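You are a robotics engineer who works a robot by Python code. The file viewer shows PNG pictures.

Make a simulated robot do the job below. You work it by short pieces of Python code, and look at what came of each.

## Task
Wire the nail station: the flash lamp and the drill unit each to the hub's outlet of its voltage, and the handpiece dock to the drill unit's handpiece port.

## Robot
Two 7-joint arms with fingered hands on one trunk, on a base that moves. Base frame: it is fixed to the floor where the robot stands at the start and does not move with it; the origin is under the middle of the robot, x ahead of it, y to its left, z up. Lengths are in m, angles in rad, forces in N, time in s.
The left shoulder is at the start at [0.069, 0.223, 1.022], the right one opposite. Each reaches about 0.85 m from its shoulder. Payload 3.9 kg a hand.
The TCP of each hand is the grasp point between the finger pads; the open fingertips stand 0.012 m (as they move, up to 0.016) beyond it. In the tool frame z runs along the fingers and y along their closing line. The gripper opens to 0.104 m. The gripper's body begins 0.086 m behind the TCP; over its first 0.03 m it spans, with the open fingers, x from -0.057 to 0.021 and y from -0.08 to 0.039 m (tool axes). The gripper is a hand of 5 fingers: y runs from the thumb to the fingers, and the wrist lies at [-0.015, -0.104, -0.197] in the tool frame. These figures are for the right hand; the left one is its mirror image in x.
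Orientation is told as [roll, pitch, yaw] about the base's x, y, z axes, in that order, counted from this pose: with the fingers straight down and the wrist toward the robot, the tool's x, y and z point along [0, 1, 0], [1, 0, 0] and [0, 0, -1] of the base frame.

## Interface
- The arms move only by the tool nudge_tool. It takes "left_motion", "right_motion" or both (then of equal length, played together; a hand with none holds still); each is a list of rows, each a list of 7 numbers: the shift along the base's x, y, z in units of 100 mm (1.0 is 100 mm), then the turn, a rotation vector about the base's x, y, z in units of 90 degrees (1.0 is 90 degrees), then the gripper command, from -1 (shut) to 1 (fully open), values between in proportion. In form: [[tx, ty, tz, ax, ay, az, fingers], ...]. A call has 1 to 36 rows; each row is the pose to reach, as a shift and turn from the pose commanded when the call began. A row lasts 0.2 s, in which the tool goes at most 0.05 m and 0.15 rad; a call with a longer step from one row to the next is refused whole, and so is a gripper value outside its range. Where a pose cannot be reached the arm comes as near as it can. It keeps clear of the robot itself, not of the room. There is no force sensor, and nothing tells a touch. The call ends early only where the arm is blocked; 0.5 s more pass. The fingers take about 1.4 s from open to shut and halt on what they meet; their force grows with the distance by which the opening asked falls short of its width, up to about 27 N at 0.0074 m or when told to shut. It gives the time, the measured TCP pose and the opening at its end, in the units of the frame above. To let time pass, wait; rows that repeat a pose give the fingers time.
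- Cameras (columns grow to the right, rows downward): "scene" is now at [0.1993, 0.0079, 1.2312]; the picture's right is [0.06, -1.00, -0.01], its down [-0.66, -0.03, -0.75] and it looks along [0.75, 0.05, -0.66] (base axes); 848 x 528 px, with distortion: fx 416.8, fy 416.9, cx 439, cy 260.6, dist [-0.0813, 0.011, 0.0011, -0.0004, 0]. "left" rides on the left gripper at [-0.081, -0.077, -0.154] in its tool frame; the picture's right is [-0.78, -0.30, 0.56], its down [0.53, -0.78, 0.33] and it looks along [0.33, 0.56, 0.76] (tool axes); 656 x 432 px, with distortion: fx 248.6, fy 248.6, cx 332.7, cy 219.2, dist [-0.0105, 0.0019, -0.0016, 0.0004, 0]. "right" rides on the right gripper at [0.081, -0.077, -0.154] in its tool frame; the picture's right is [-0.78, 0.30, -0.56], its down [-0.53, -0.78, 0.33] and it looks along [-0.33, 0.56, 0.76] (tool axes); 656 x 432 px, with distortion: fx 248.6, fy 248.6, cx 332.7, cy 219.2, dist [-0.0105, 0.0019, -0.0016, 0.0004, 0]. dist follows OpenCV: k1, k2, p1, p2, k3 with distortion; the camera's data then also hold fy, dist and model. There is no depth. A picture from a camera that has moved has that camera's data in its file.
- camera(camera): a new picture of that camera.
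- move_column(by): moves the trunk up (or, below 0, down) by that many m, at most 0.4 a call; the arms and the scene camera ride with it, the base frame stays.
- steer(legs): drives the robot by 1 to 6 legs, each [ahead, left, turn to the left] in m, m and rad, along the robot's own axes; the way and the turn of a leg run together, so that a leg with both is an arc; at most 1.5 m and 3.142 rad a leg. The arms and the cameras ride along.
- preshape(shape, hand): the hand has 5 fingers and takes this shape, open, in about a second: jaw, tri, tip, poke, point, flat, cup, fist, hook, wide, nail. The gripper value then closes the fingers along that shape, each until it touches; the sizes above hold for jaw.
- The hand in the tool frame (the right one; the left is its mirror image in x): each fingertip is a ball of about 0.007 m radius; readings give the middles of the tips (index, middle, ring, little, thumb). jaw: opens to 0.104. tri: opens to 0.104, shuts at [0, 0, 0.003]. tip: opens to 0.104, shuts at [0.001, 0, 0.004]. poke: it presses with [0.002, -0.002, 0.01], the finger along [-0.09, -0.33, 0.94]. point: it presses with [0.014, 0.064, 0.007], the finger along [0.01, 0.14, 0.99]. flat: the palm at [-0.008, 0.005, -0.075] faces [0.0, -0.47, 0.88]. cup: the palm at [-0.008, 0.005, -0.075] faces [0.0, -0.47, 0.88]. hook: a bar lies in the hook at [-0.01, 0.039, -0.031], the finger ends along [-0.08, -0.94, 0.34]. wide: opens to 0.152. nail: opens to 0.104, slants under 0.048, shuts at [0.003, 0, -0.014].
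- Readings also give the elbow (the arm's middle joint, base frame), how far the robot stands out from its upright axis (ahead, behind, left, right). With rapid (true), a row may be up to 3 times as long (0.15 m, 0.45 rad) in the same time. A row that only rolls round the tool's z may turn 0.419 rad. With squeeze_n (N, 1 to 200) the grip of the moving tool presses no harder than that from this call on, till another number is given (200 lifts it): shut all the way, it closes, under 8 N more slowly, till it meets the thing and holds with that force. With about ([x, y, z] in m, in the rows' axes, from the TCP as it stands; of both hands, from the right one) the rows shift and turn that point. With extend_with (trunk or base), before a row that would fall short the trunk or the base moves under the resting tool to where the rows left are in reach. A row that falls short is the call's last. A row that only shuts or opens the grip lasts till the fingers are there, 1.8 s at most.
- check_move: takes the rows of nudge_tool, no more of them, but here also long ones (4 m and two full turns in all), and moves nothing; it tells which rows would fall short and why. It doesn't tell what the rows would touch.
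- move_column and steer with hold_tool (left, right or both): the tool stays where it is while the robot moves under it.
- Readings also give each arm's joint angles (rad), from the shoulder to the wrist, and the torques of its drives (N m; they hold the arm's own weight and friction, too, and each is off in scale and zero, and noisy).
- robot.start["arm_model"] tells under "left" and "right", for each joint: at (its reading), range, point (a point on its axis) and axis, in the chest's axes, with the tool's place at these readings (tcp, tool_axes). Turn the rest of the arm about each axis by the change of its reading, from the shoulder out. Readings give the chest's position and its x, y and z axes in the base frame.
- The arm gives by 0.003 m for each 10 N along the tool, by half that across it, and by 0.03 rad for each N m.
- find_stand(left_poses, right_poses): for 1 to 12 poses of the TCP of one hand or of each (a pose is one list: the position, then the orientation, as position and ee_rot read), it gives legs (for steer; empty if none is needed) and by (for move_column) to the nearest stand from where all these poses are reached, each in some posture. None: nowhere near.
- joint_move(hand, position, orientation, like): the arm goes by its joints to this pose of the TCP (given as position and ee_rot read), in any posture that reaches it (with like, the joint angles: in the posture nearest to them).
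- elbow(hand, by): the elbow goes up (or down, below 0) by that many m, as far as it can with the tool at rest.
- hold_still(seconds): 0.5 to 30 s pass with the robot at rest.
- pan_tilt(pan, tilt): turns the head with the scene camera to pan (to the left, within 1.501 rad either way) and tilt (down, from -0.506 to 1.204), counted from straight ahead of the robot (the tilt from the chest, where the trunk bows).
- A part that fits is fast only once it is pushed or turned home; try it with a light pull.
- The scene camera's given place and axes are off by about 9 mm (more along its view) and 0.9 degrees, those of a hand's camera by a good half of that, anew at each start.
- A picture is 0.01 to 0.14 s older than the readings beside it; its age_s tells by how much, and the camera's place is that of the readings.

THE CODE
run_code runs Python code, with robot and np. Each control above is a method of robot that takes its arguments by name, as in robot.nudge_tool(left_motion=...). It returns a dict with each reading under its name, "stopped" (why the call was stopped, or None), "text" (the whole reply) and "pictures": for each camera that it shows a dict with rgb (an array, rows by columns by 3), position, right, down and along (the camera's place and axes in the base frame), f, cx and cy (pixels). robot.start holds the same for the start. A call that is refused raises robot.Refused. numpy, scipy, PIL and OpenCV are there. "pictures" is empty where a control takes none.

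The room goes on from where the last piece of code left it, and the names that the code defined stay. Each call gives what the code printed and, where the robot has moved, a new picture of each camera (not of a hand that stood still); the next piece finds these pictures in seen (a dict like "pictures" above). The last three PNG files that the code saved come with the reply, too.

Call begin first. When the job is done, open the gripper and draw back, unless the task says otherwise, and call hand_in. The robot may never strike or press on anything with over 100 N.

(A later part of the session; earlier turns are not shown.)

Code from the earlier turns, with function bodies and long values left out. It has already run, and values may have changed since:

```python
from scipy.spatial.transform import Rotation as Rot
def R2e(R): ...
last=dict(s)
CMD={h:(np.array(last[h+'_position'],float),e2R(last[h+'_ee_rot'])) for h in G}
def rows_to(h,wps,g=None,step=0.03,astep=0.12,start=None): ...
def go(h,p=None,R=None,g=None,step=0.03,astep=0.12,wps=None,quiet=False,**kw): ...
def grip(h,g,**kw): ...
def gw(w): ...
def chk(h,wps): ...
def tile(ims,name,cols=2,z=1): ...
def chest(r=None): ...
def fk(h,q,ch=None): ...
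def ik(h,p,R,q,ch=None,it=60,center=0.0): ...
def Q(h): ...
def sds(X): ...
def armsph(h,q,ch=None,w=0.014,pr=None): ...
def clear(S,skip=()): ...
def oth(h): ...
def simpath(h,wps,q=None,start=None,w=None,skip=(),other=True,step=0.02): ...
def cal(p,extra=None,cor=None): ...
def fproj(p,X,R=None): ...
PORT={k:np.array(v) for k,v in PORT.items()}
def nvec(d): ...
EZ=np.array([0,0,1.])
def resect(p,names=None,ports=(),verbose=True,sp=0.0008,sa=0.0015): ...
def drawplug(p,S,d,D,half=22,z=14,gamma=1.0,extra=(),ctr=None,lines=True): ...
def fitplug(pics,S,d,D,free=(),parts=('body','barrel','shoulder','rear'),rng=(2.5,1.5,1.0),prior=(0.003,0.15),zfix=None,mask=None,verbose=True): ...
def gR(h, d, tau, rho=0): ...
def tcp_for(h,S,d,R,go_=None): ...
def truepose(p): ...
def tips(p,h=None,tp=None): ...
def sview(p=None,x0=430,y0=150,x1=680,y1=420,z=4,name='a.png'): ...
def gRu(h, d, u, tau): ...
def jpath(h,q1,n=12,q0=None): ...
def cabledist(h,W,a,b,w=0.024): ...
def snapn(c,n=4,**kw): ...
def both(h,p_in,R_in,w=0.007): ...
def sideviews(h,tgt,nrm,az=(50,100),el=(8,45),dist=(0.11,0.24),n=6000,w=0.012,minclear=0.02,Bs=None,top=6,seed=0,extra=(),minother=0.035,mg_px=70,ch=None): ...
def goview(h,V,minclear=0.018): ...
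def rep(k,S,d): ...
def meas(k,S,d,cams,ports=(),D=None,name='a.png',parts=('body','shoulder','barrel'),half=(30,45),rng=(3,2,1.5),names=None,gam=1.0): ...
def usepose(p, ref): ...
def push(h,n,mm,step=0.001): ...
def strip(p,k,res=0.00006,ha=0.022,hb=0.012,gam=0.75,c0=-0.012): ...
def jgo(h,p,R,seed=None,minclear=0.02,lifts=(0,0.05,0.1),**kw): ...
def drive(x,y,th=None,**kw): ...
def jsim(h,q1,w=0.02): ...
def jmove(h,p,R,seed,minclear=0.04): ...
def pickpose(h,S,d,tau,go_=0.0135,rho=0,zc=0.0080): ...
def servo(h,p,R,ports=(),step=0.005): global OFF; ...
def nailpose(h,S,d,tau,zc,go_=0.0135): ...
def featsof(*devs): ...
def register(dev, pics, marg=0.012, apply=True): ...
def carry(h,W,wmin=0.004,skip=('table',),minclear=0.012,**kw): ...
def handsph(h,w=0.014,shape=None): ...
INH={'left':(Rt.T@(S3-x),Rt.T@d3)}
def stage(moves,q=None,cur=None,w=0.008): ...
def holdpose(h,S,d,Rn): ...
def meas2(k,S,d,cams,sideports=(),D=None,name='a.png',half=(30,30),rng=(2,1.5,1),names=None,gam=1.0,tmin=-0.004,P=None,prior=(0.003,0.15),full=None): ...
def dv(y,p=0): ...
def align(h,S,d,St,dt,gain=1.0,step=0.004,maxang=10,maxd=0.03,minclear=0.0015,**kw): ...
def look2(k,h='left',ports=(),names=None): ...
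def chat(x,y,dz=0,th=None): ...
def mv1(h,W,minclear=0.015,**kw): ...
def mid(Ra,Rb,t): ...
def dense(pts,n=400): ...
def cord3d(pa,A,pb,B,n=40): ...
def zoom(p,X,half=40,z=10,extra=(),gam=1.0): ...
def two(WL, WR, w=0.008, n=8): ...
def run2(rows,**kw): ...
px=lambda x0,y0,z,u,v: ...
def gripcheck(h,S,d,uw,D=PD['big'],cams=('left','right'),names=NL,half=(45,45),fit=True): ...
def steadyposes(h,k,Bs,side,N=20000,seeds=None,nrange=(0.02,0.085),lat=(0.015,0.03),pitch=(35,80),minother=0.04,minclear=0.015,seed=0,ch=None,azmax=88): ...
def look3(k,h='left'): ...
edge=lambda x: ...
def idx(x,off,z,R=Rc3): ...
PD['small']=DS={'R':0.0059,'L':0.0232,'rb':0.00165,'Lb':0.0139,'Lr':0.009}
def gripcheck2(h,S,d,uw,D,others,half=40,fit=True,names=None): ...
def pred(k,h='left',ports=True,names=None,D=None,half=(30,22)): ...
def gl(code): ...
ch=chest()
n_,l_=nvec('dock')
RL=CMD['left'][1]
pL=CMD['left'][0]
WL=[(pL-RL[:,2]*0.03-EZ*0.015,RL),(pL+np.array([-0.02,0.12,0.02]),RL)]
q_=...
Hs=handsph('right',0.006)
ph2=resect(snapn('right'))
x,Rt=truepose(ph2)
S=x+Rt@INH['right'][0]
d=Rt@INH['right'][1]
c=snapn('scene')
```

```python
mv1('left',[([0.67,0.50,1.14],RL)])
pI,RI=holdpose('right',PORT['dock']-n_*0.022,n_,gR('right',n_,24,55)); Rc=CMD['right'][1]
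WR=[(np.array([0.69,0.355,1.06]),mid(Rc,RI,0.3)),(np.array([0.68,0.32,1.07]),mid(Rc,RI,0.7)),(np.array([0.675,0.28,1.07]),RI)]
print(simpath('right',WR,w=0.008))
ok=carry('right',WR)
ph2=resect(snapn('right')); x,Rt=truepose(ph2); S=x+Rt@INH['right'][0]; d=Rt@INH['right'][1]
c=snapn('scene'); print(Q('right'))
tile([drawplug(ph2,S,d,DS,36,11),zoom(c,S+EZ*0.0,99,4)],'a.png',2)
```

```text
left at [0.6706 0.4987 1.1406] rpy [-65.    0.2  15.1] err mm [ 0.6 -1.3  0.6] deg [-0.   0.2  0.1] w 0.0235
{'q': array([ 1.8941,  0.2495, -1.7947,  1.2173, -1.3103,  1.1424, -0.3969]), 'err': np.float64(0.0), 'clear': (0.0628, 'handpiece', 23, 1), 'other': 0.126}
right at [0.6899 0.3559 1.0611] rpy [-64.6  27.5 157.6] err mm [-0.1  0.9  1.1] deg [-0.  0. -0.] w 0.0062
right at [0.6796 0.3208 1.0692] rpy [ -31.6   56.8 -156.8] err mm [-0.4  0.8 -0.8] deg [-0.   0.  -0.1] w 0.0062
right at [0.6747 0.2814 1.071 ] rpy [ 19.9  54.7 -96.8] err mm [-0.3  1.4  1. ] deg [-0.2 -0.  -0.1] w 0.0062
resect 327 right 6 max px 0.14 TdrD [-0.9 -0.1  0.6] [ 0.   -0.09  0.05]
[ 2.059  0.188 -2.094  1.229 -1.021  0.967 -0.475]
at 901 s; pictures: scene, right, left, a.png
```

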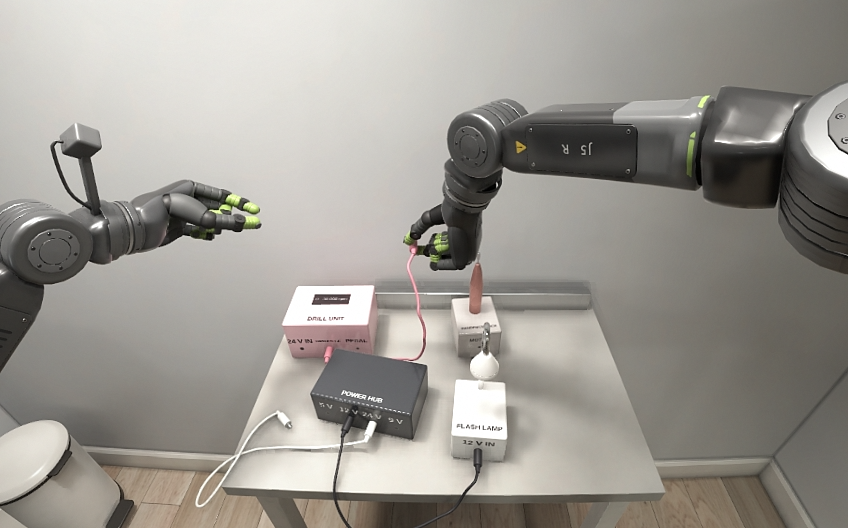

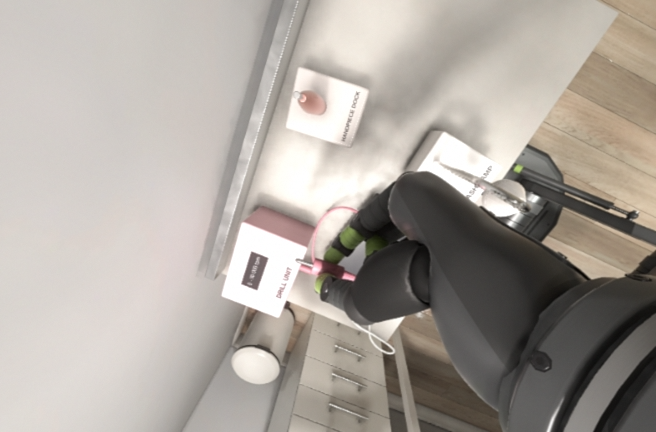

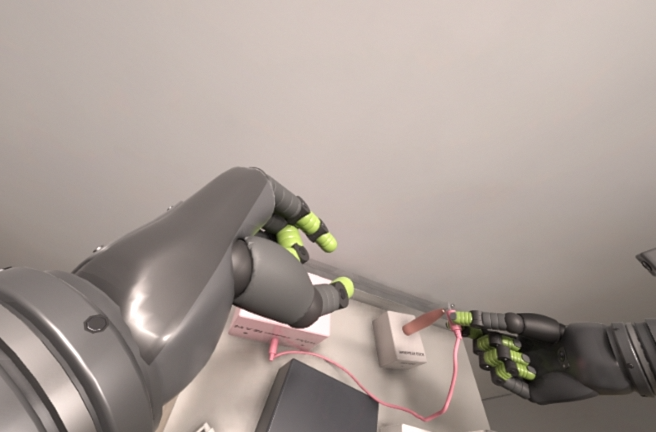

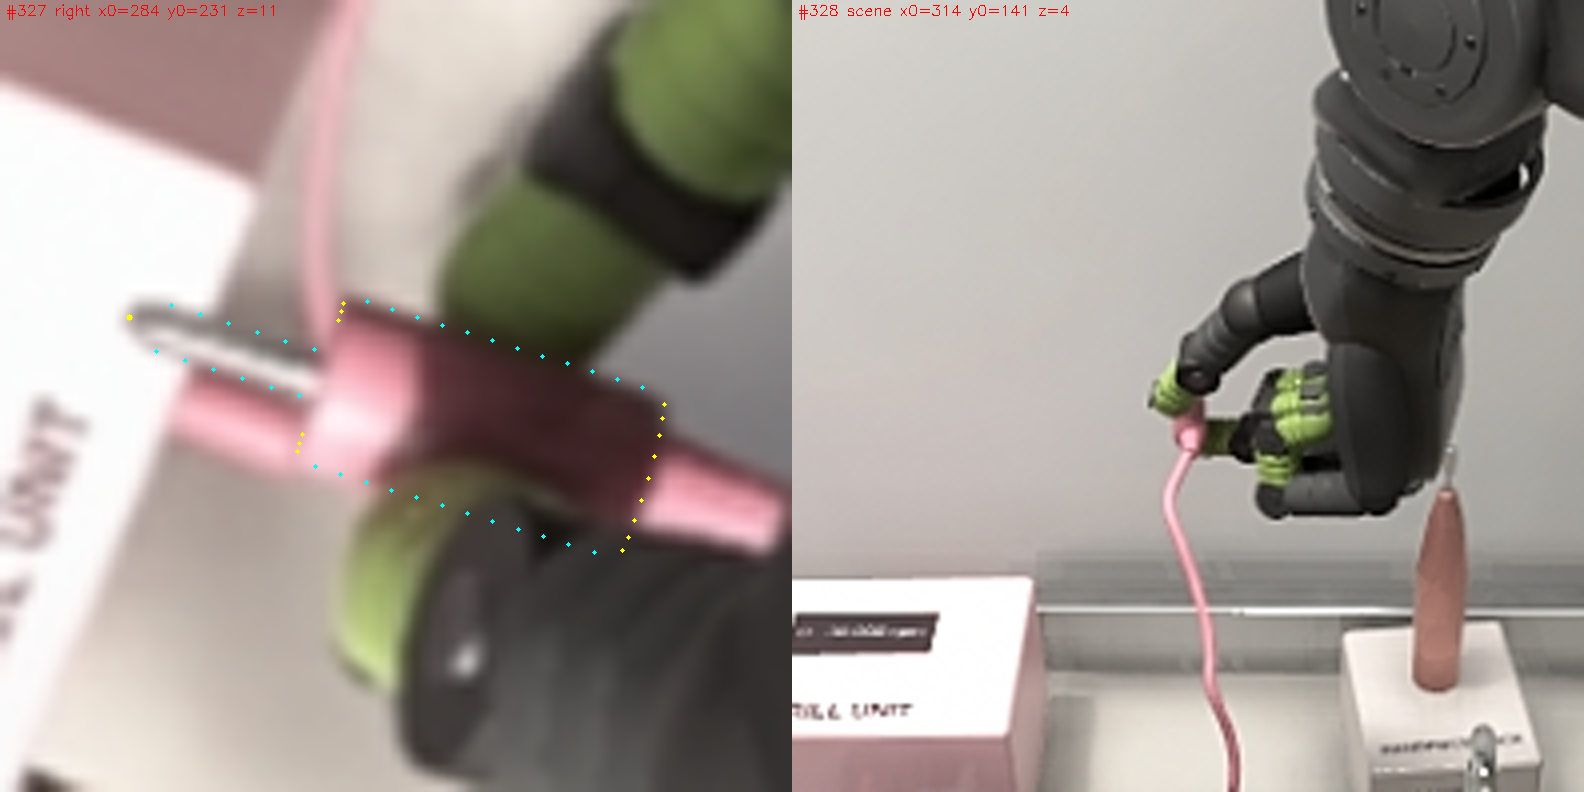

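```python
ch=chest()
pE,_=holdpose('right',PORT['dock']-n_*0.005,n_,gR('right',n_,24,55))
WR=[(np.array([0.665,0.21,1.06]),RI),(np.array([0.66,0.16,1.0]),RI),(pI+[0,-0.005,0.06],RI),(pI,RI)]
r=simpath('right',WR+[(pE,RI)],w=0.006); print(r); qE=r['q']
Bs=armsph('right',qE,ch,0.006,(pE,RI))
import time; t0=time.time()
o=steadyposes('left','dock',Bs,+1,N=120000,seeds=[Q('left'),[0.5,0.5,-0.5,1.3,1.0,0.5,0.0]],nrange=(0.012,0.045),lat=(0.015,0.03),pitch=(30,80))
print(len(o),time.time()-t0)
for x in o[:12]: print(round(x[0],2),x[1],np.degrees(R2e(x[2])).round(0),x[3].round(2),x[4],x[5])
```

```text
{'q': array([ 1.3596,  0.4731, -1.6765,  1.2228, -1.6954,  0.9036, -0.5644]), 'err': np.float64(0.0), 'clear': (0.0102, 'dock', 15, 18), 'other': 0.216}
149 13.908381462097168
0.79 [0.7104 0.1962 0.8811] [ 25. -36. -96.] [ 0.94  0.08 -0.58  0.76  1.76 -0.88 -1.74] (0.0188, 'handpiece', 15) (47, 26, 62, np.float64(0.208), 0.042, array([0.028, 0.028]))
0.79 [0.7097 0.1958 0.881 ] [  30.  -36. -101.] [ 0.93  0.06 -0.54  0.74  1.77 -0.91 -1.86] (0.0171, 'hub', 19) (45, 23, 62, np.float64(0.206), 0.04, array([0.028, 0.027]))
0.82 [0.7162 0.1943 0.8814] [ 23. -41. -90.] [ 0.89  0.06 -0.53  0.77  1.8  -0.81 -1.75] (0.0181, 'handpiece', 15) (44, 25, 60, np.float64(0.2), 0.047, array([0.033, 0.026]))
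0.9 [0.7214 0.1956 0.8817] [ 20. -44. -78.] [ 1.27  0.29 -1.76  0.95  0.78  0.37  0.37] (0.0171, 'hub', 29) (43, 26, 52, np.float64(0.19), 0.053, array([0.037, 0.027]))
0.9 [0.7147 0.1945 0.8808] [ 29. -34. -91.] [ 0.9   0.15 -0.75  0.94  1.73 -0.63 -1.59] (0.0163, 'handpiece', 15) (47, 26, 56, np.float64(0.198), 0.041, array([0.032, 0.027]))
0.9 [0.7086 0.1973 0.8814] [ 15. -39. -94.] [ 1.04  0.   -0.47  0.48  1.79 -1.06 -1.79] (0.0175, 'handpiece', 15) (48, 28, 67, np.float64(0.215), 0.041, array([0.025, 0.029]))
1.29 [0.7121 0.1955 0.8814] [-20. -40. -52.] [ 0.89  0.08 -0.56  0.77  1.79 -0.73 -1.15] (0.0169, 'handpiece', 11) (46, 38, 64, np.float64(0.215), 0.043, array([0.024, 0.025]))
1.3 [0.7199 0.1964 0.8813] [ 21. -39. -64.] [ 0.94  0.27 -1.12  1.18  0.39 -0.18  0.24] (0.0155, 'handpiece', 12) (47, 30, 42, np.float64(0.185), 0.049, array([0.035, 0.028]))
1.41 [0.7127 0.1994 0.8815] [ -2. -39. -55.] [ 1.32  0.33 -1.78  1.08  1.14  0.15  0.33] (0.0192, 'handpiece', 12) (51, 37, 54, np.float64(0.207), 0.046, array([0.026, 0.03 ]))
1.43 [0.7174 0.1996 0.8811] [-26. -38. -44.] [ 0.9   0.09 -0.58  0.78  1.78 -0.69 -1.01] (0.0157, 'handpiece', 11) (45, 41, 66, np.float64(0.217), 0.048, array([0.029, 0.029]))
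1.46 [0.7105 0.196  0.8813] [ 15. -37. -68.] [ 1.25  0.34 -1.63  1.13  1.2   0.04 -0.08] (0.0192, 'dock', 22) (51, 32, 49, np.float64(0.2), 0.045, array([0.025, 0.028]))
1.51 [0.7143 0.2007 0.8797] [-43. -26. -21.] [ 0.91  0.23 -0.9   0.98  1.69 -0.36 -0.28] (0.0214, 'handpiece', 11) (41, 49, 68, np.float64(0.223), 0.044, array([0.024, 0.028]))
at 901 s; pictures: none, as the robot has not moved
```

```python
STD=o
ok=carry('right',WR[:3],minclear=0.02); print(Q('right'), clear(armsph('right',Q('right'),None,0.006)))
ch=chest()
for i in (0,2,3):
    pS,RS=STD[i][1],STD[i][2]; RL=CMD['left'][1]
    print(i,np.degrees(np.linalg.norm(Rot.from_matrix(RS@RL.T).as_rotvec())))
    W=[([0.66,0.40,1.10],mid(RL,RS,0.5)),([0.68,0.30,1.05],RS),(pS+[-0.01,0.03,0.06],RS),(pS+EZ*0.02,RS)]
    stage([('left',[w]) for w in W],w=0.0); print(chk('left',rows_to('left',W,step=0.1,astep=0.4)[:36])[:300])
```

```text
right at [0.6652 0.2113 1.0597] rpy [ 19.7  54.7 -96.7] err mm [ 0.2  1.3 -0.3] deg [-0.2  0.1  0.2] w 0.0062
right at [0.6593 0.1624 1.0018] rpy [ 19.7  54.8 -96.8] err mm [-0.7  2.4  1.8] deg [-0.1  0.   0.1] w 0.0062
right at [0.6454 0.165  0.8901] rpy [ 19.7  54.7 -96.8] err mm [-1.7  0.3 -1. ] deg [-0.2  0.1  0.1] w 0.0062
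[ 1.803  0.454 -2.231  1.419 -1.288  0.658 -0.506] (0.0289, 'lamp', 21)
0 111.42920624570071
left [ 0.81  0.78 -0.48  1.73  1.52 -0.68  0.06] 0.0 (0.1781, 'wall', 19, 8) 0.261 sep 0.315
left [ 0.98  0.43 -0.55  1.37  1.68 -1.01 -1.16] 0.0 (0.1294, 'handpiece', 15, 8) 0.165 sep 0.211
left [ 0.91  0.2  -0.56  1.05  1.65 -0.91 -1.46] 0.0 (0.0436, 'handpiece', 15, 6) 0.068 sep 0.096
left [ 0.93  0.08 -0.54  0.83  1.68 -0.9  -1.65] 0.0 (0.0171, 'handpiece', 15, 2) 0.043 sep 0.071
every row is in reach
left fingertips at the last pose, as now bent (base frame): [[0.71, 0.178, 0.911], [0.701, 0.227, 0.938], [0.714, 0.236, 0.947], [0.722, 0.243, 0.956], [0.712, 0.209, 0.889]]
2 106.02532433424409
left [ 0.8   0.81 -0.51  1.77  1.45 -0.61  0.18] 0.0 (0.18, 'wall', 19, 7) 0.261 sep 0.315
left [ 0.93  0.46 -0.55  1.43  1.7  -0.88 -1.1 ] 0.0 (0.1295, 'handpiece', 15, 7) 0.166 sep 0.211
left [ 0.87  0.19 -0.54  1.07  1.68 -0.82 -1.45] 0.0 (0.038, 'handpiece', 15, 6) 0.072 sep 0.098
left [ 0.89  0.07 -0.5   0.85  1.72 -0.82 -1.66] 0.0 (0.0106, 'handpiece', 15, 2) 0.049 sep 0.076
every row is in reach
left fingertips at the last pose, as now bent (base frame): [[0.717, 0.176, 0.912], [0.706, 0.227, 0.935], [0.717, 0.238, 0.944], [0.726, 0.246, 0.952], [0.717, 0.206, 0.888]]
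3 98.25222199136371
left [ 0.82  0.84 -0.56  1.84  1.19 -0.59  0.49] 0.0 (0.1835, 'wall', 19, 7) 0.262 sep 0.315
left [ 0.96  0.61 -0.78  1.59  1.57 -0.54 -0.76] 0.0 (0.1293, 'handpiece', 15, 7) 0.167 sep 0.211
left [ 0.85  0.29 -0.73  1.22  1.66 -0.5  -1.21] 0.0 (0.0353, 'handpiece', 15, 6) 0.078 sep 0.102
left [ 0.83  0.14 -0.65  1.01  1.73 -0.53 -1.46] 0.0 (0.0059, 'handpiece', 15, 2) 0.055 sep 0.081
every row is in reach
left fingertips at the last pose, as now bent (base frame): [[0.725, 0.179, 0.914], [0.706, 0.228, 0.934], [0.715, 0.241, 0.942], [0.722, 0.251, 0.949], [0.719, 0.206, 0.888]]
at 909 s; pictures: scene, right
```

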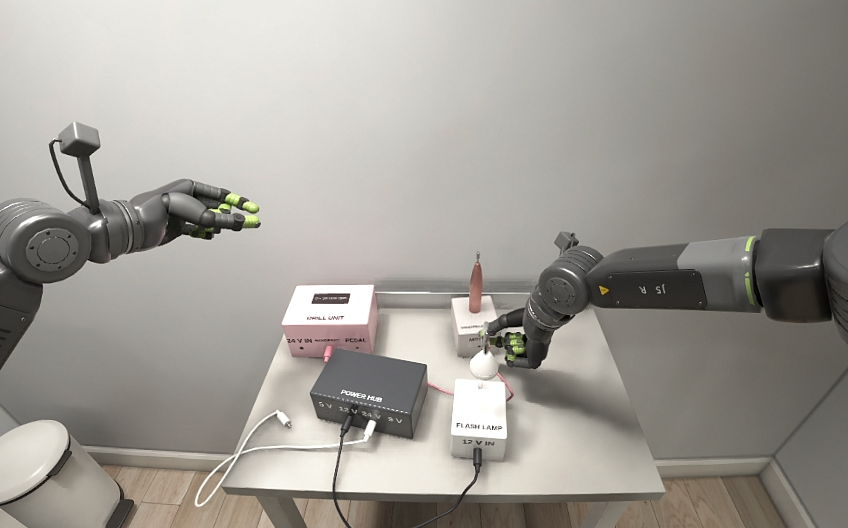

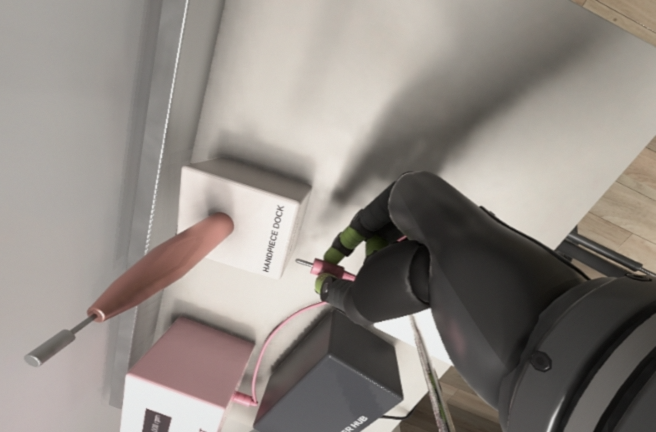

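```python
grip('left',-1,squeeze_n=8)
pS,RS=STD[0][1],STD[0][2]; RL=CMD['left'][1]
W=[([0.66,0.40,1.10],mid(RL,RS,0.5)),([0.68,0.30,1.05],RS),(pS+[-0.01,0.04,0.07],RS)]
for w in W:
    if not mv1('left',[w]): break
    print(Q('left'),clear(armsph('left',Q('left'),None,0.0)))
print(simpath('left',[(pS+EZ*0.02,RS),(pS,RS)],skip=('dock',)))
a=resect(snapn('left'),ports=('dock',)); tile([zoom(a,PORT['dock'],100,4,extra=[PORT['dock']])],'a.png',1)
```

```text
left at [0.6705 0.4987 1.1405] rpy [-65.    0.2  15.1] err mm [ 0.5 -1.3  0.5] deg [-0.   0.2  0.1] w 0.0002
left at [0.6602 0.3992 1.1015] rpy [-35.8 -38.5 -26. ] err mm [ 0.2 -0.8  1.5] deg [-0.2  0.   0.2] w 0.0002
[ 0.812  0.787 -0.48   1.744  1.517 -0.675  0.079] (0.181, 'wall', 19)
left at [0.6796 0.2985 1.0502] rpy [ 24.3 -36.2 -95.5] err mm [-0.4 -1.5  0.2] deg [-0.   0.2  0.1] w 0.0002
[ 0.991  0.457 -0.581  1.382  1.709 -0.979 -1.147] (0.1291, 'handpiece', 15)
left at [0.7008 0.2344 0.9534] rpy [ 24.6 -36.3 -95.8] err mm [ 0.4 -1.8  2.3] deg [-0.1 -0.1  0. ] w 0.0002
[ 0.923  0.253 -0.616  1.107  1.703 -0.888 -1.433] (0.051, 'handpiece', 15)
{'q': array([ 0.9258,  0.0687, -0.5462,  0.7626,  1.734 , -0.8901, -1.7407]), 'err': np.float64(0.0), 'clear': (0.0171, 'handpiece', 15, 3), 'other': 0.035}
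resect 329 left 5 max px 0.13 dock [-0.1  0.1 -0.3] [-0.02  0.01  0.  ]
at 918 s; pictures: scene, left, a.png
```

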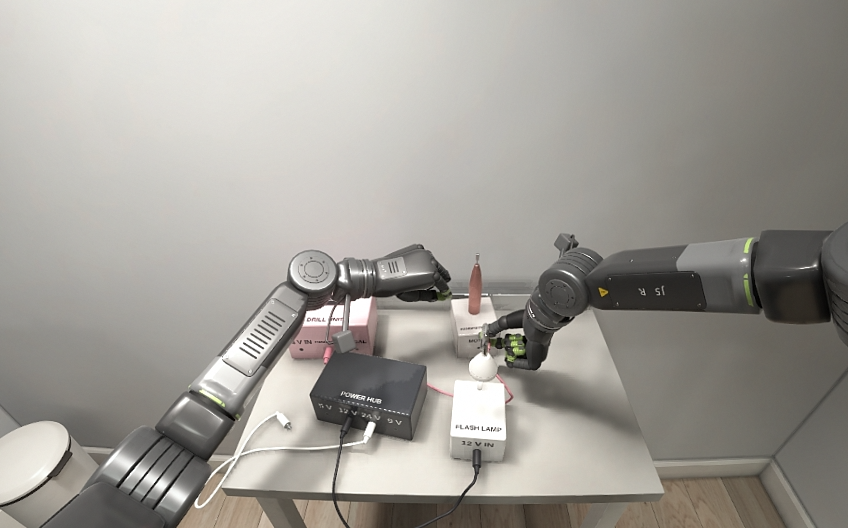

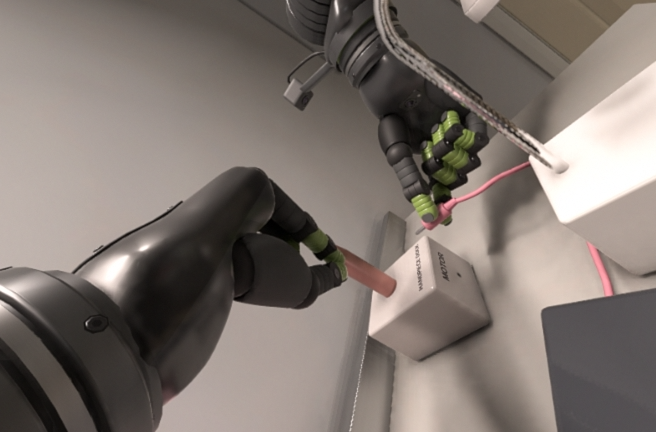

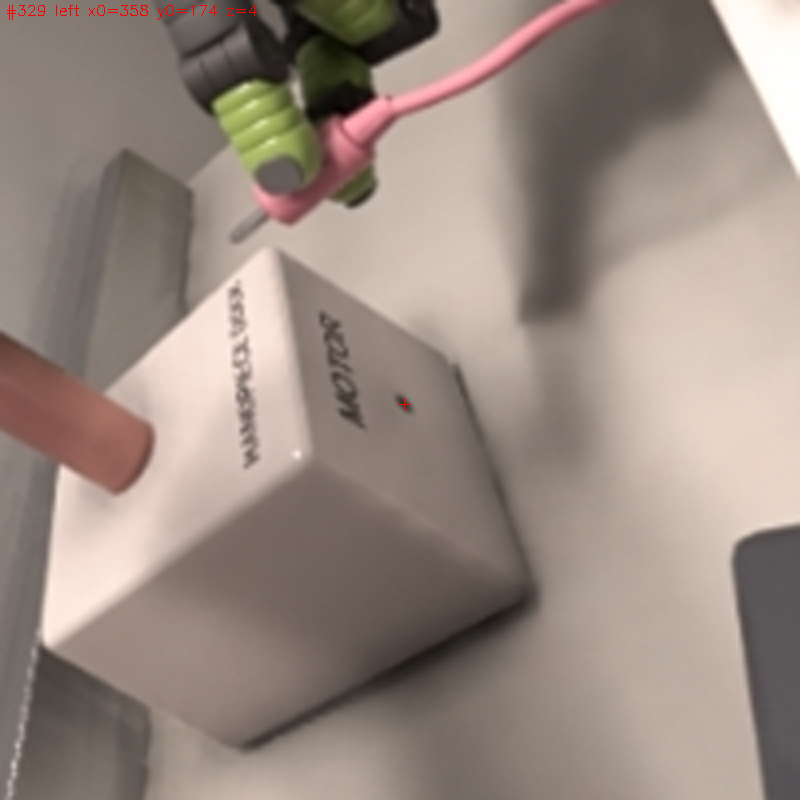

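```python
Fk=featsof('dock'); print(Fk)
S,d,P_=pred('dock','right',ports=False,names=Fk)
S,d,_=fitplug(P_,S,d,DS,parts=('body','shoulder','barrel','tip'),rng=(2,1.5,1),mask=lambda p,e:e[0]!='body' or e[3]>-0.005 or p['cam']=='right'); rep('dock',S,d)
x,Rt=truepose(P_[0]); print(INH['right'],(Rt.T@(S-x),Rt.T@d))
tile([drawplug(P_[0],S,d,DS,30,13),drawplug(P_[1],S,d,DS,26,15)],'a.png',2)
```

```text
['TkA', 'TkB', 'TkC', 'TkD']
resect 330 right 2 max px 0.07 TkD [-0.5  1.   0.2] [-0.03 -0.02  0.01]
resect 331 left 4 max px 0.05 TkB [0.  0.2 0.1] [-0.01 -0.01 -0.01]
tip: along -10.3 left -3.16 up 59.20 | shoulder: along -24.18 left -3.21 up 59.20 | yaw 0.2 pitch -0.0
plug S [0.6593 0.1707 0.8896] yaw/pitch [-0.6  0.2] {} n [32, 18] med 0.57
tip: along -10.6 left -2.82 up 59.93 | shoulder: along -24.52 left -2.98 up 59.88 | yaw 0.7 pitch 0.2
(array([ 0.0115, -0.0021,  0.01  ]), array([ 0.9098, -0.0559,  0.4113])) (array([ 0.0113, -0.0027,  0.0096]), array([ 0.9073, -0.0636,  0.4157]))
at 918 s; pictures: b.png, a.png
```

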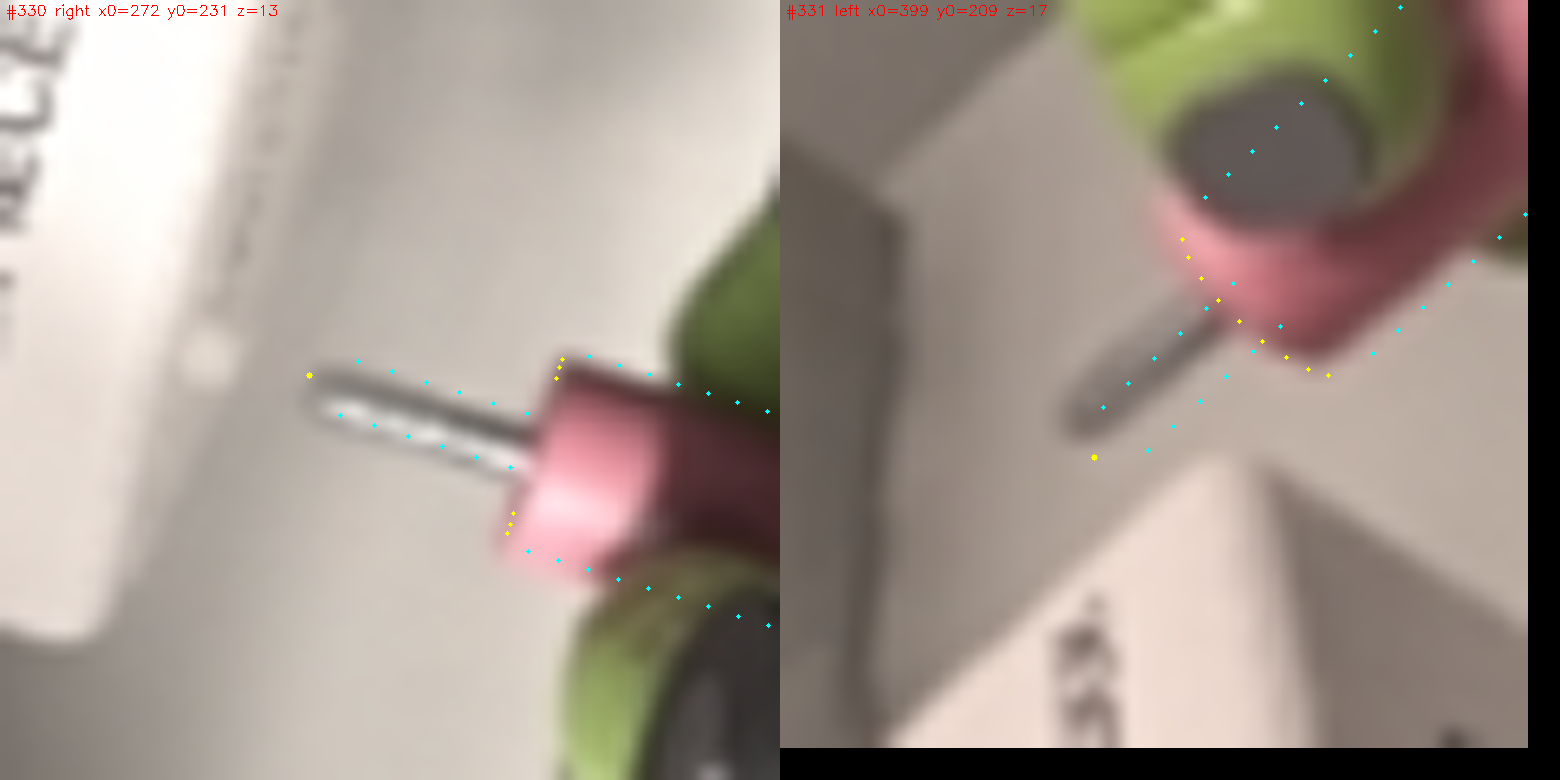

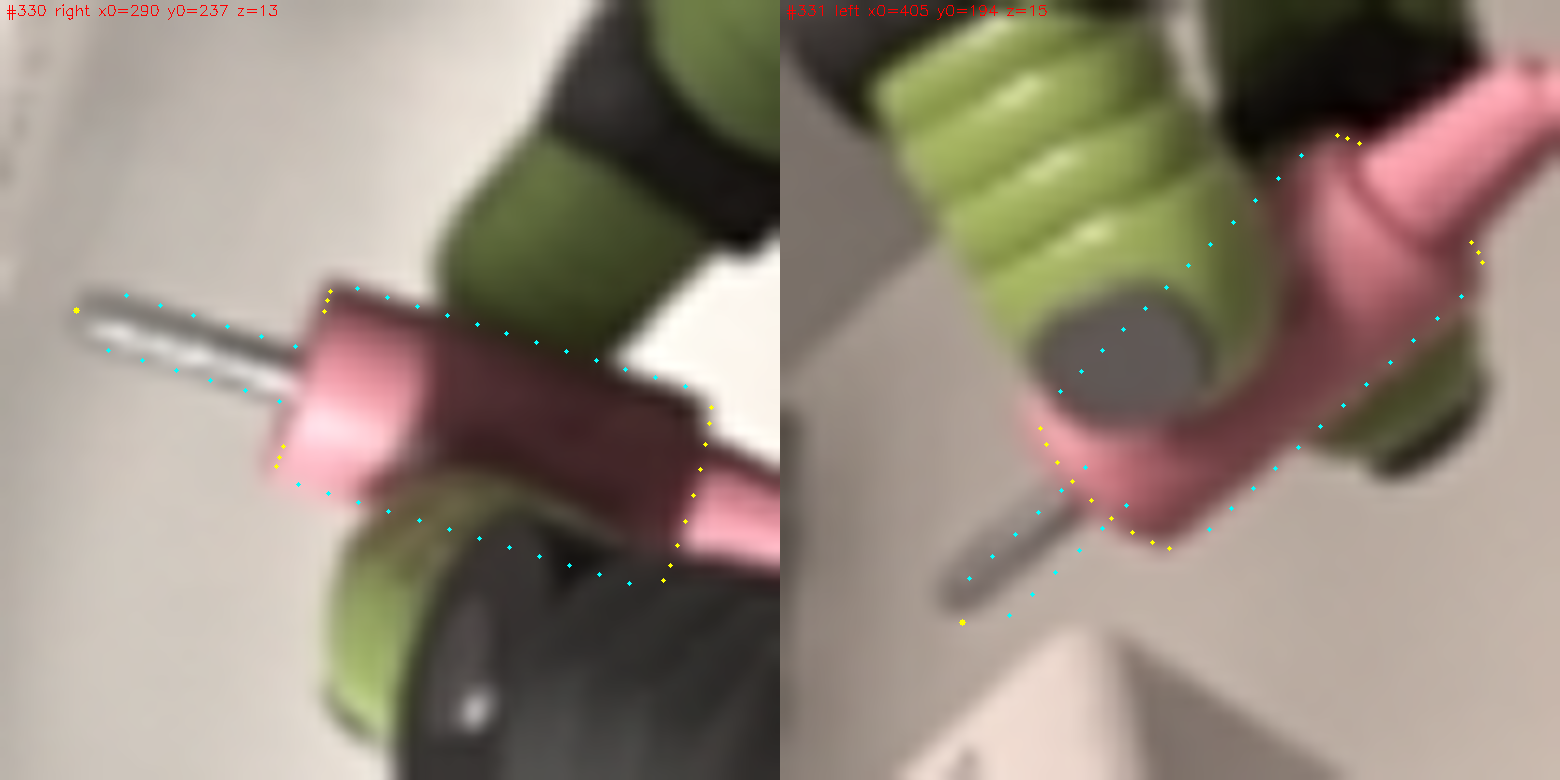

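```python
v=cal(P_[0])['position']-S; v/=np.linalg.norm(v)
mk=lambda p,e:e[0]!='body' or e[3]>-0.005 or (p['cam']=='right' and e[2]@P_[0]['down']<0) or (p['cam']=='left' and e[2][2]<0)
S,d,_=fitplug(P_,S+v*0.0015,d,DS,parts=('body','shoulder','barrel','tip'),rng=(2,1.5,1),mask=mk,prior=(0.01,0.15)); rep('dock',S,d)
INH['right']=(Rt.T@(S-x),Rt.T@d); print(INH['right'])
tile([drawplug(P_[0],S,d,DS,30,13),drawplug(P_[1],S,d,DS,26,15)],'b.png',2)
pI,RI=holdpose('right',PORT['dock']-n_*0.022,n_,gR('right',n_,24,55))
if carry('right',[(pI+EZ*0.02,RI),(pI,RI)],minclear=0.008,step=0.006):
    print(clear(armsph('right',Q('right'),None,0.006),('table',)))
    mv1('left',[(pS+[-0.003,0.008,0.03],RS),(pS+EZ*0.012,RS)],minclear=0.008,step=0.01); print(Q('left'),clear(armsph('left',Q('left'),None,0.0),('dock',)))
    S,d,P_=pred('dock','right',ports=True,names=Fk)
    tile([drawplug(P_[0],S,d,DS,30,13,extra=[PORT['dock']],ctr=S+d*0.006),drawplug(P_[1],S,d,DS,26,15,extra=[PORT['dock']],ctr=S+d*0.006)],'a.png',2)
```

```text
plug S [0.6593 0.1703 0.8901] yaw/pitch [-3.   3.8] {} n [28, 28] med 0.31
tip: along -10.6 left -3.76 up 61.38 | shoulder: along -24.51 left -3.35 up 60.45 | yaw -1.7 pitch 3.8
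(array([ 0.0115, -0.003 ,  0.009 ]), array([ 0.9322, -0.0918,  0.3502]))
right at [0.6482 0.1703 0.8505] rpy [  12.9   54.8 -100.7] err mm [ 0.6  1.  -0.3] deg [ 0.3  0.1 -0.2] w 0.0067
right at [0.6487 0.1701 0.8317] rpy [  12.9   54.8 -100.6] err mm [1.1 0.8 0.9] deg [ 0.3  0.1 -0. ] w 0.0067
(0.0137, 'lamp', 22)
left at [0.7089 0.1945 0.8952] rpy [ 24.6 -36.3 -95.8] err mm [-1.5 -1.7  2.1] deg [-0.1 -0.1  0. ] w 0.0002
[ 0.927  0.094 -0.585  0.834  1.733 -0.867 -1.672] (0.0187, 'handpiece', 15)
resect 332 right 2 max px 0.08 TkC [0.3 0.2 0.6] [ 0.01 -0.    0.04]
resect 333 left 4 max px 0.22 TkC [ 0.  -0.  -0.9] [ 0.01  0.01 -0.05]
tip: along -8.2 left 2.00 up 0.13 | shoulder: along -22.13 left 2.02 up 0.15 | yaw -0.1 pitch -0.1
at 923 s; pictures: scene, right, left, b.png, a.png
```

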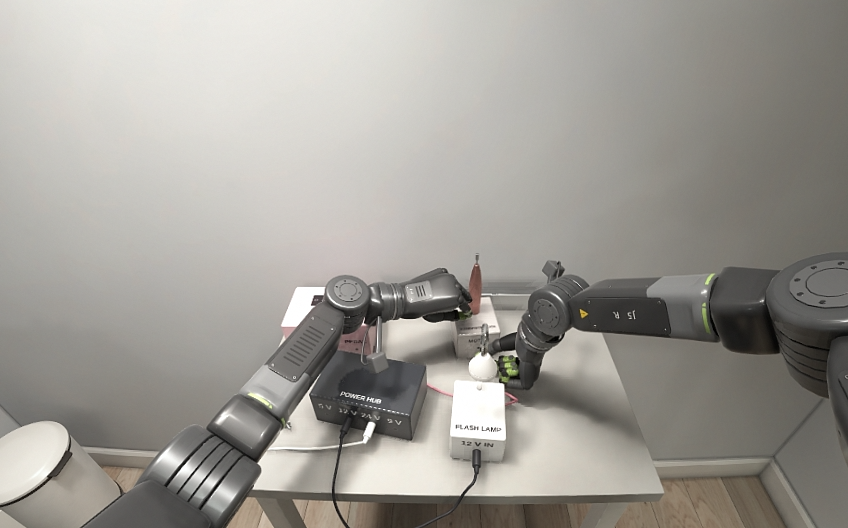

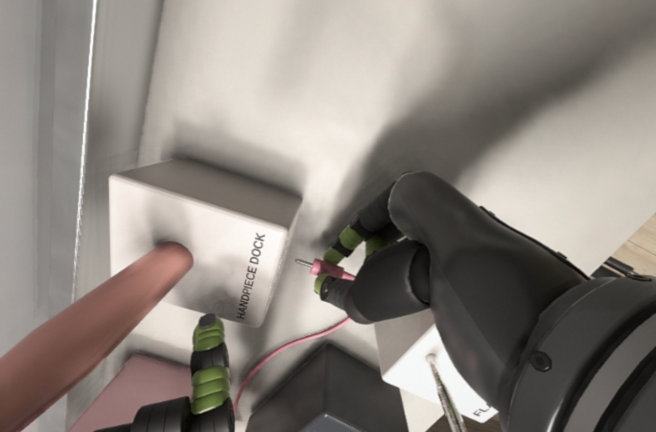

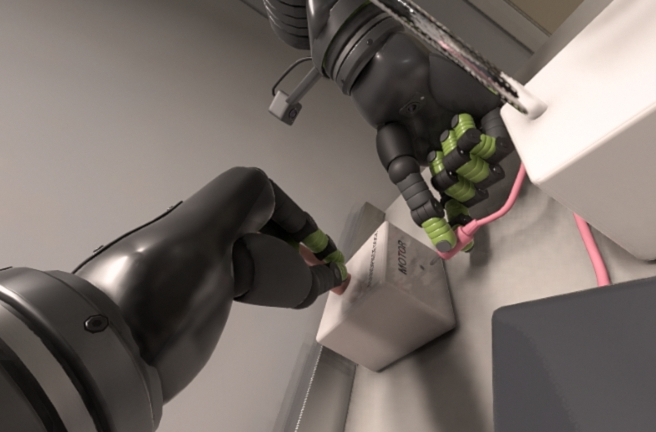

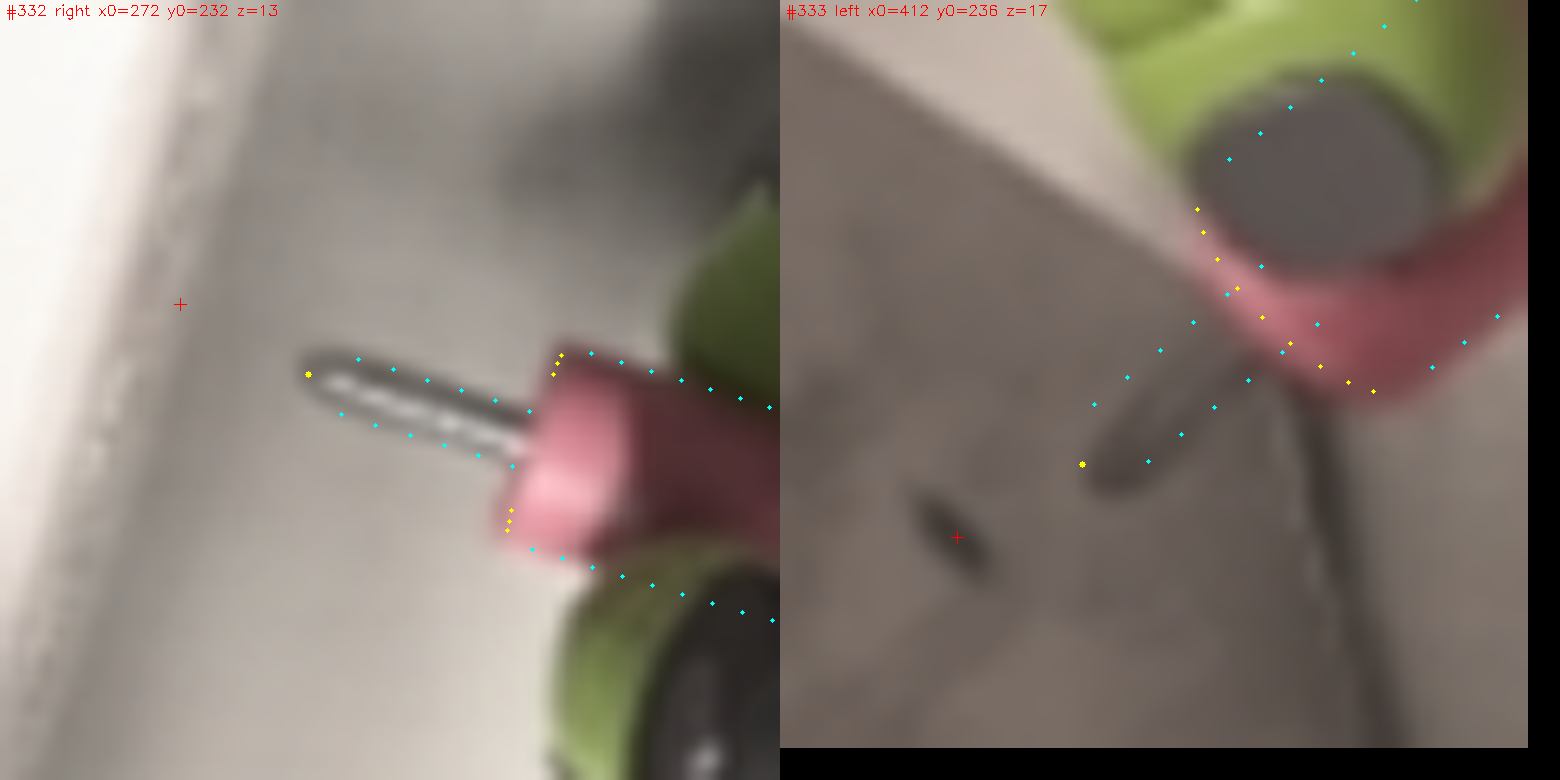

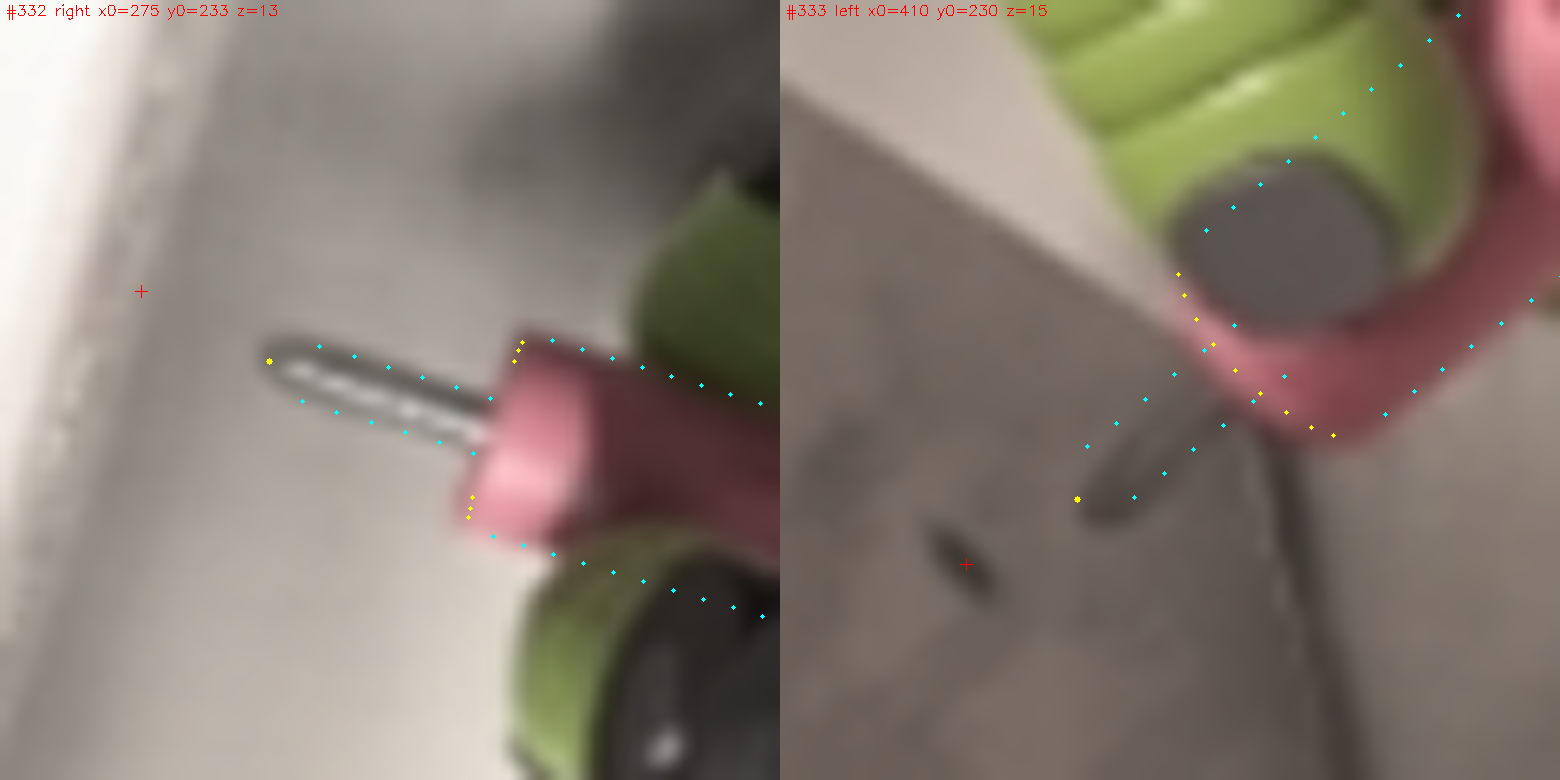

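```python
pS2=pS+np.array([-0.005,-0.007,0]); print(simpath('left',[(pS2+EZ*0.01,RS),(pS2-EZ*0.003,RS)],skip=('dock',),w=0.0))
go('left',pS2+EZ*0.008,RS,step=0.004)
a=resect(snapn('left'),names=Fk,ports=('dock',)); tp=tips(a); print(tp)
dz=tp[:,2].min()-0.0072-0.867; print('gap',dz)
go('left',CMD['left'][0]-EZ*(dz-0.001),step=0.002); T0=np.array(last['left_joint torques'])
for k in range(3): push('left',-EZ,3.5)
x,R,pts,ax=fk('left',Q('left')); print('total F',np.linalg.lstsq(np.cross(ax,x-pts),np.array(last['left_joint torques'])-T0,rcond=None)[0].round(1))
print(clear(armsph('left',Q('left'),None,0.0),('dock',)))
S,d,P_=pred('dock','right',ports=True,names=Fk)
```

```text
{'q': array([ 0.9145,  0.0642, -0.5616,  0.7791,  1.7339, -0.8706, -1.7326]), 'err': np.float64(0.0), 'clear': (0.0171, 'handpiece', 19, 0), 'other': 0.044}
left at [0.7044 0.1884 0.8903] rpy [ 24.6 -36.2 -95.8] err mm [-1.  -0.8  1.2] deg [-0.1 -0.1  0. ] w 0.0002
resect 334 left 3 max px 0.14 TkB [-0.3  0.8 -1.6] [-0.03  0.02  0.01]
[[0.7026 0.184  0.8868]
 [0.7048 0.1919 0.8832]]
gap 0.0090327573969059
left at [0.7054 0.1874 0.8835] rpy [ 24.8 -36.3 -95.8] err mm [-0.  -1.8  2.5] deg [-0.1 -0.2  0.1] w 0.0002
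left at [0.7053 0.1872 0.8803] rpy [ 24.6 -36.3 -95.8] err mm [-0.1 -2.   2.8] deg [-0.2 -0.1  0. ] w 0.0002
dtau [-3.03  0.16 -0.55 -1.5  -0.71  0.    0.07] F~ [ 0.6 -1.  -4.6] [[-0.0007, 0.0045, 0.0033], [0.0015, -0.0047, 0.002]]
left at [0.7062 0.1889 0.8797] rpy [ 24.9 -36.5 -95.9] err mm [ 0.8 -0.3  5.7] deg [-0.4 -0.2  0. ] w 0.0002
dtau [-0.98  0.42 -0.46 -0.7  -0.31  0.04 -0.07] F~ [ 0.5 -0.1 -1.8] [[-0.0007, 0.005, 0.005], [0.0019, -0.0041, 0.0016]]
OFF [-0.0013 -0.0005  0.0083] [-0.0088 -0.0072  0.0031] t: 928.9
left_position: [0.7041, 0.1887, 0.8788]
left_ee_rot: [0.438, -0.639, -1.674]
left_grip_width: 0.0002
left_shape: tip
left_fingertips: [[-0.0012, 0.0058, 0.0045], [0.0092, -0.0024, -0.0571], [0.0265, -0.0036, -0.0662], [0.0368, -0.0063, -0.0709], [0.0033, -0.0017, 0.0023]]
left_joint angles: [0.908, 0.066, -0.565, 0.792, 1.742, -0.86, -1.737]
left_joint torques: [13.25, -0.07, 0.79, 2.51, 
dtau [-2.13  1.24 -0.64 -0.45 -0.34 -0.27  0.06] F~ [-3.2  2.9 -1.3] [[-0.0012, 0.0058, 0.0045], [0.0033, -0.0017, 0.0023]]
total F [-2.2  1.8 -7.7]
(0.0181, 'handpiece', 19)
resect 335 right 1 max px 0.01 TkD [0.4 0.1 0.1] [-0.    0.01 -0.  ]
resect 336 left 3 max px 0.27 dock [-0.2  0.4 -2.4] [-0.03  0.02  0.01]
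tip: along -8.8 left 2.21 up 0.86 | shoulder: along -22.67 left 2.21 up 0.87 | yaw -0.0 pitch -0.0
at 929 s; pictures: scene, left, b.png
```

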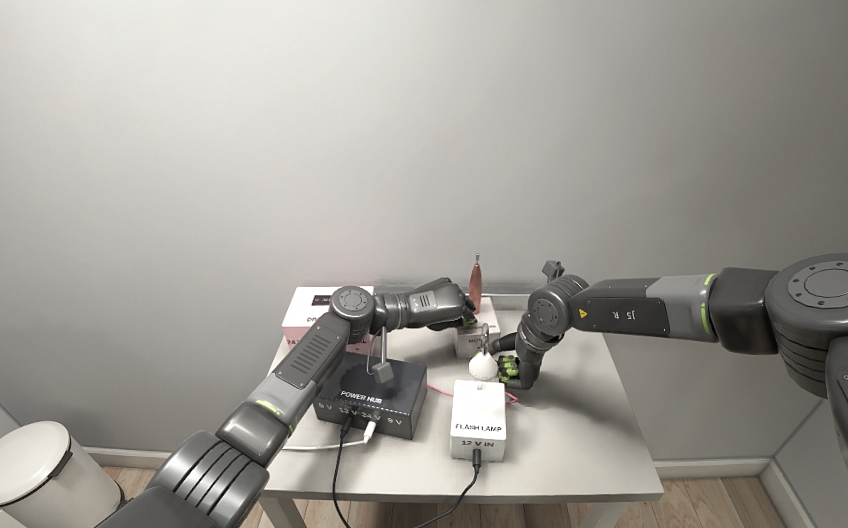

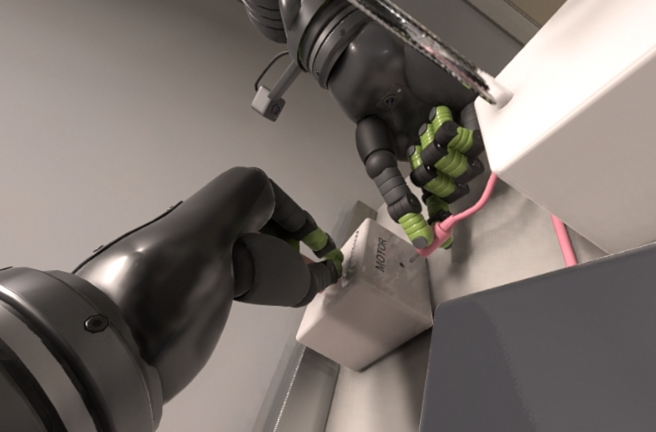

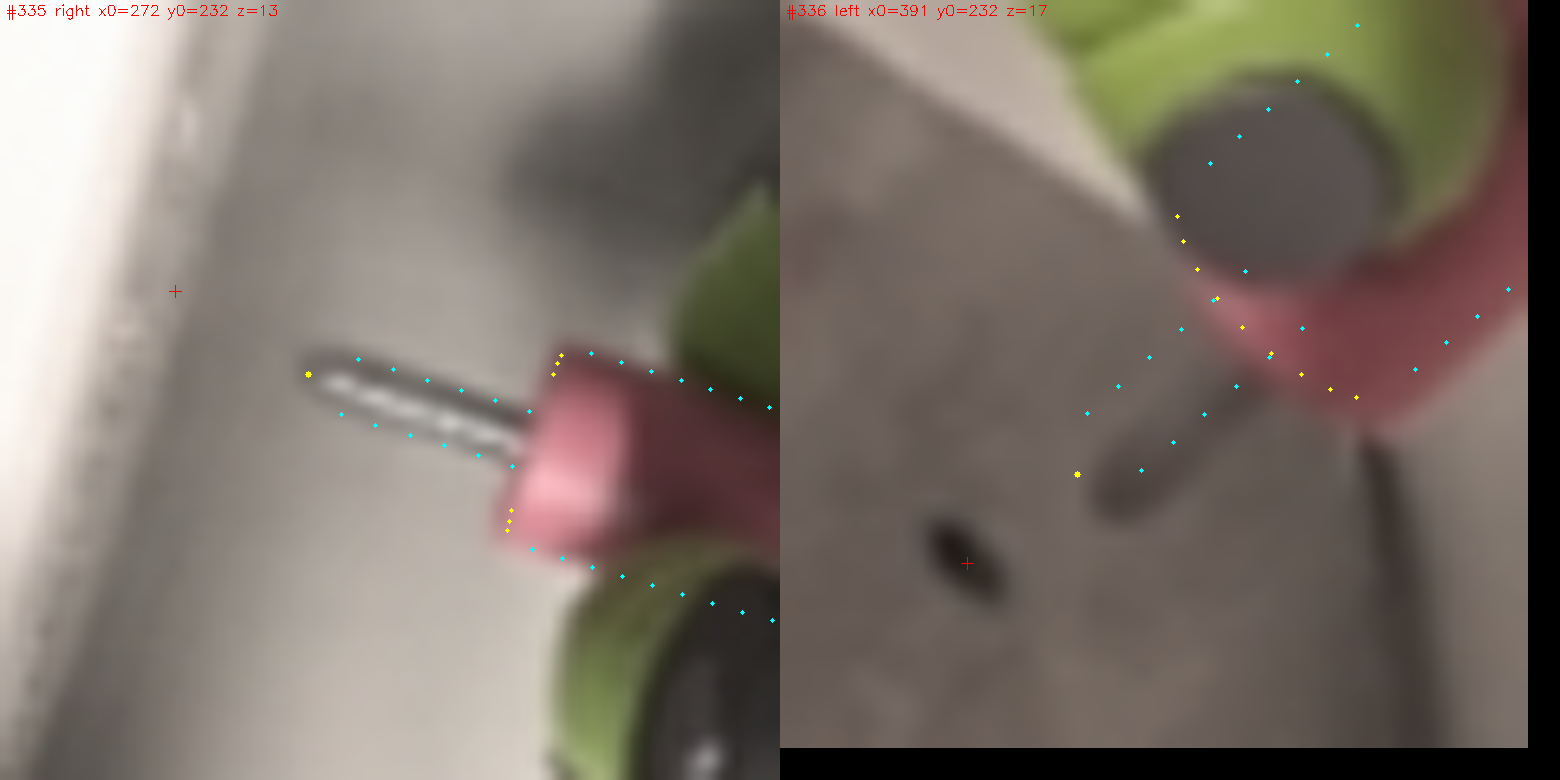

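```python
def mkd(P): return lambda p,e:(e[0]!='body' and not(p['cam']=='left' and e[0]=='shoulder' and e[2][2]>0.3)) or (e[0]=='body' and ((p['cam']=='right' and (e[3]>-0.005 or e[2]@P[0]['down']<0)) or (p['cam']=='left' and e[2][2]<0)))
def fitd(S,d,P,name='a.png',rng=(2,1.5,1)):
    S,d,_=fitplug(P,S,d,DS,parts=('body','shoulder','barrel','tip'),rng=rng,mask=mkd(P),prior=(0.01,0.15)); rep('dock',S,d)
    def enh(p):
        q=dict(p); u,v=fproj(cal(p),S+d*0.008)[0].astype(int); w=p['rgb'][v-14:v+14,u-14:u+14].astype(float); lo_,hi_=np.percentile(w,1),np.percentile(w,99)
        q['rgb']=np.clip((p['rgb']-lo_*0.8)/(hi_*1.1-lo_*0.8)*255,0,255).astype(np.uint8); return q
    tile([drawplug(P[0],S,d,DS,30,13,extra=[PORT['dock']],ctr=S+d*0.004),drawplug(enh(P[1]),S,d,DS,30,13,extra=[PORT['dock']],ctr=S+d*0.002)],name,2); return S,d
S,d=fitd(S-EZ*0.002+l_*0.0005,d,P_)
```

```text
plug S [0.662  0.1763 0.8294] yaw/pitch [-1.9 -1.6] {} n [29, 29] med 0.47
tip: along -8.1 left 2.58 up -0.65 | shoulder: along -21.96 left 2.75 up -0.27 | yaw -0.7 pitch -1.6
at 929 s; pictures: a.png
```

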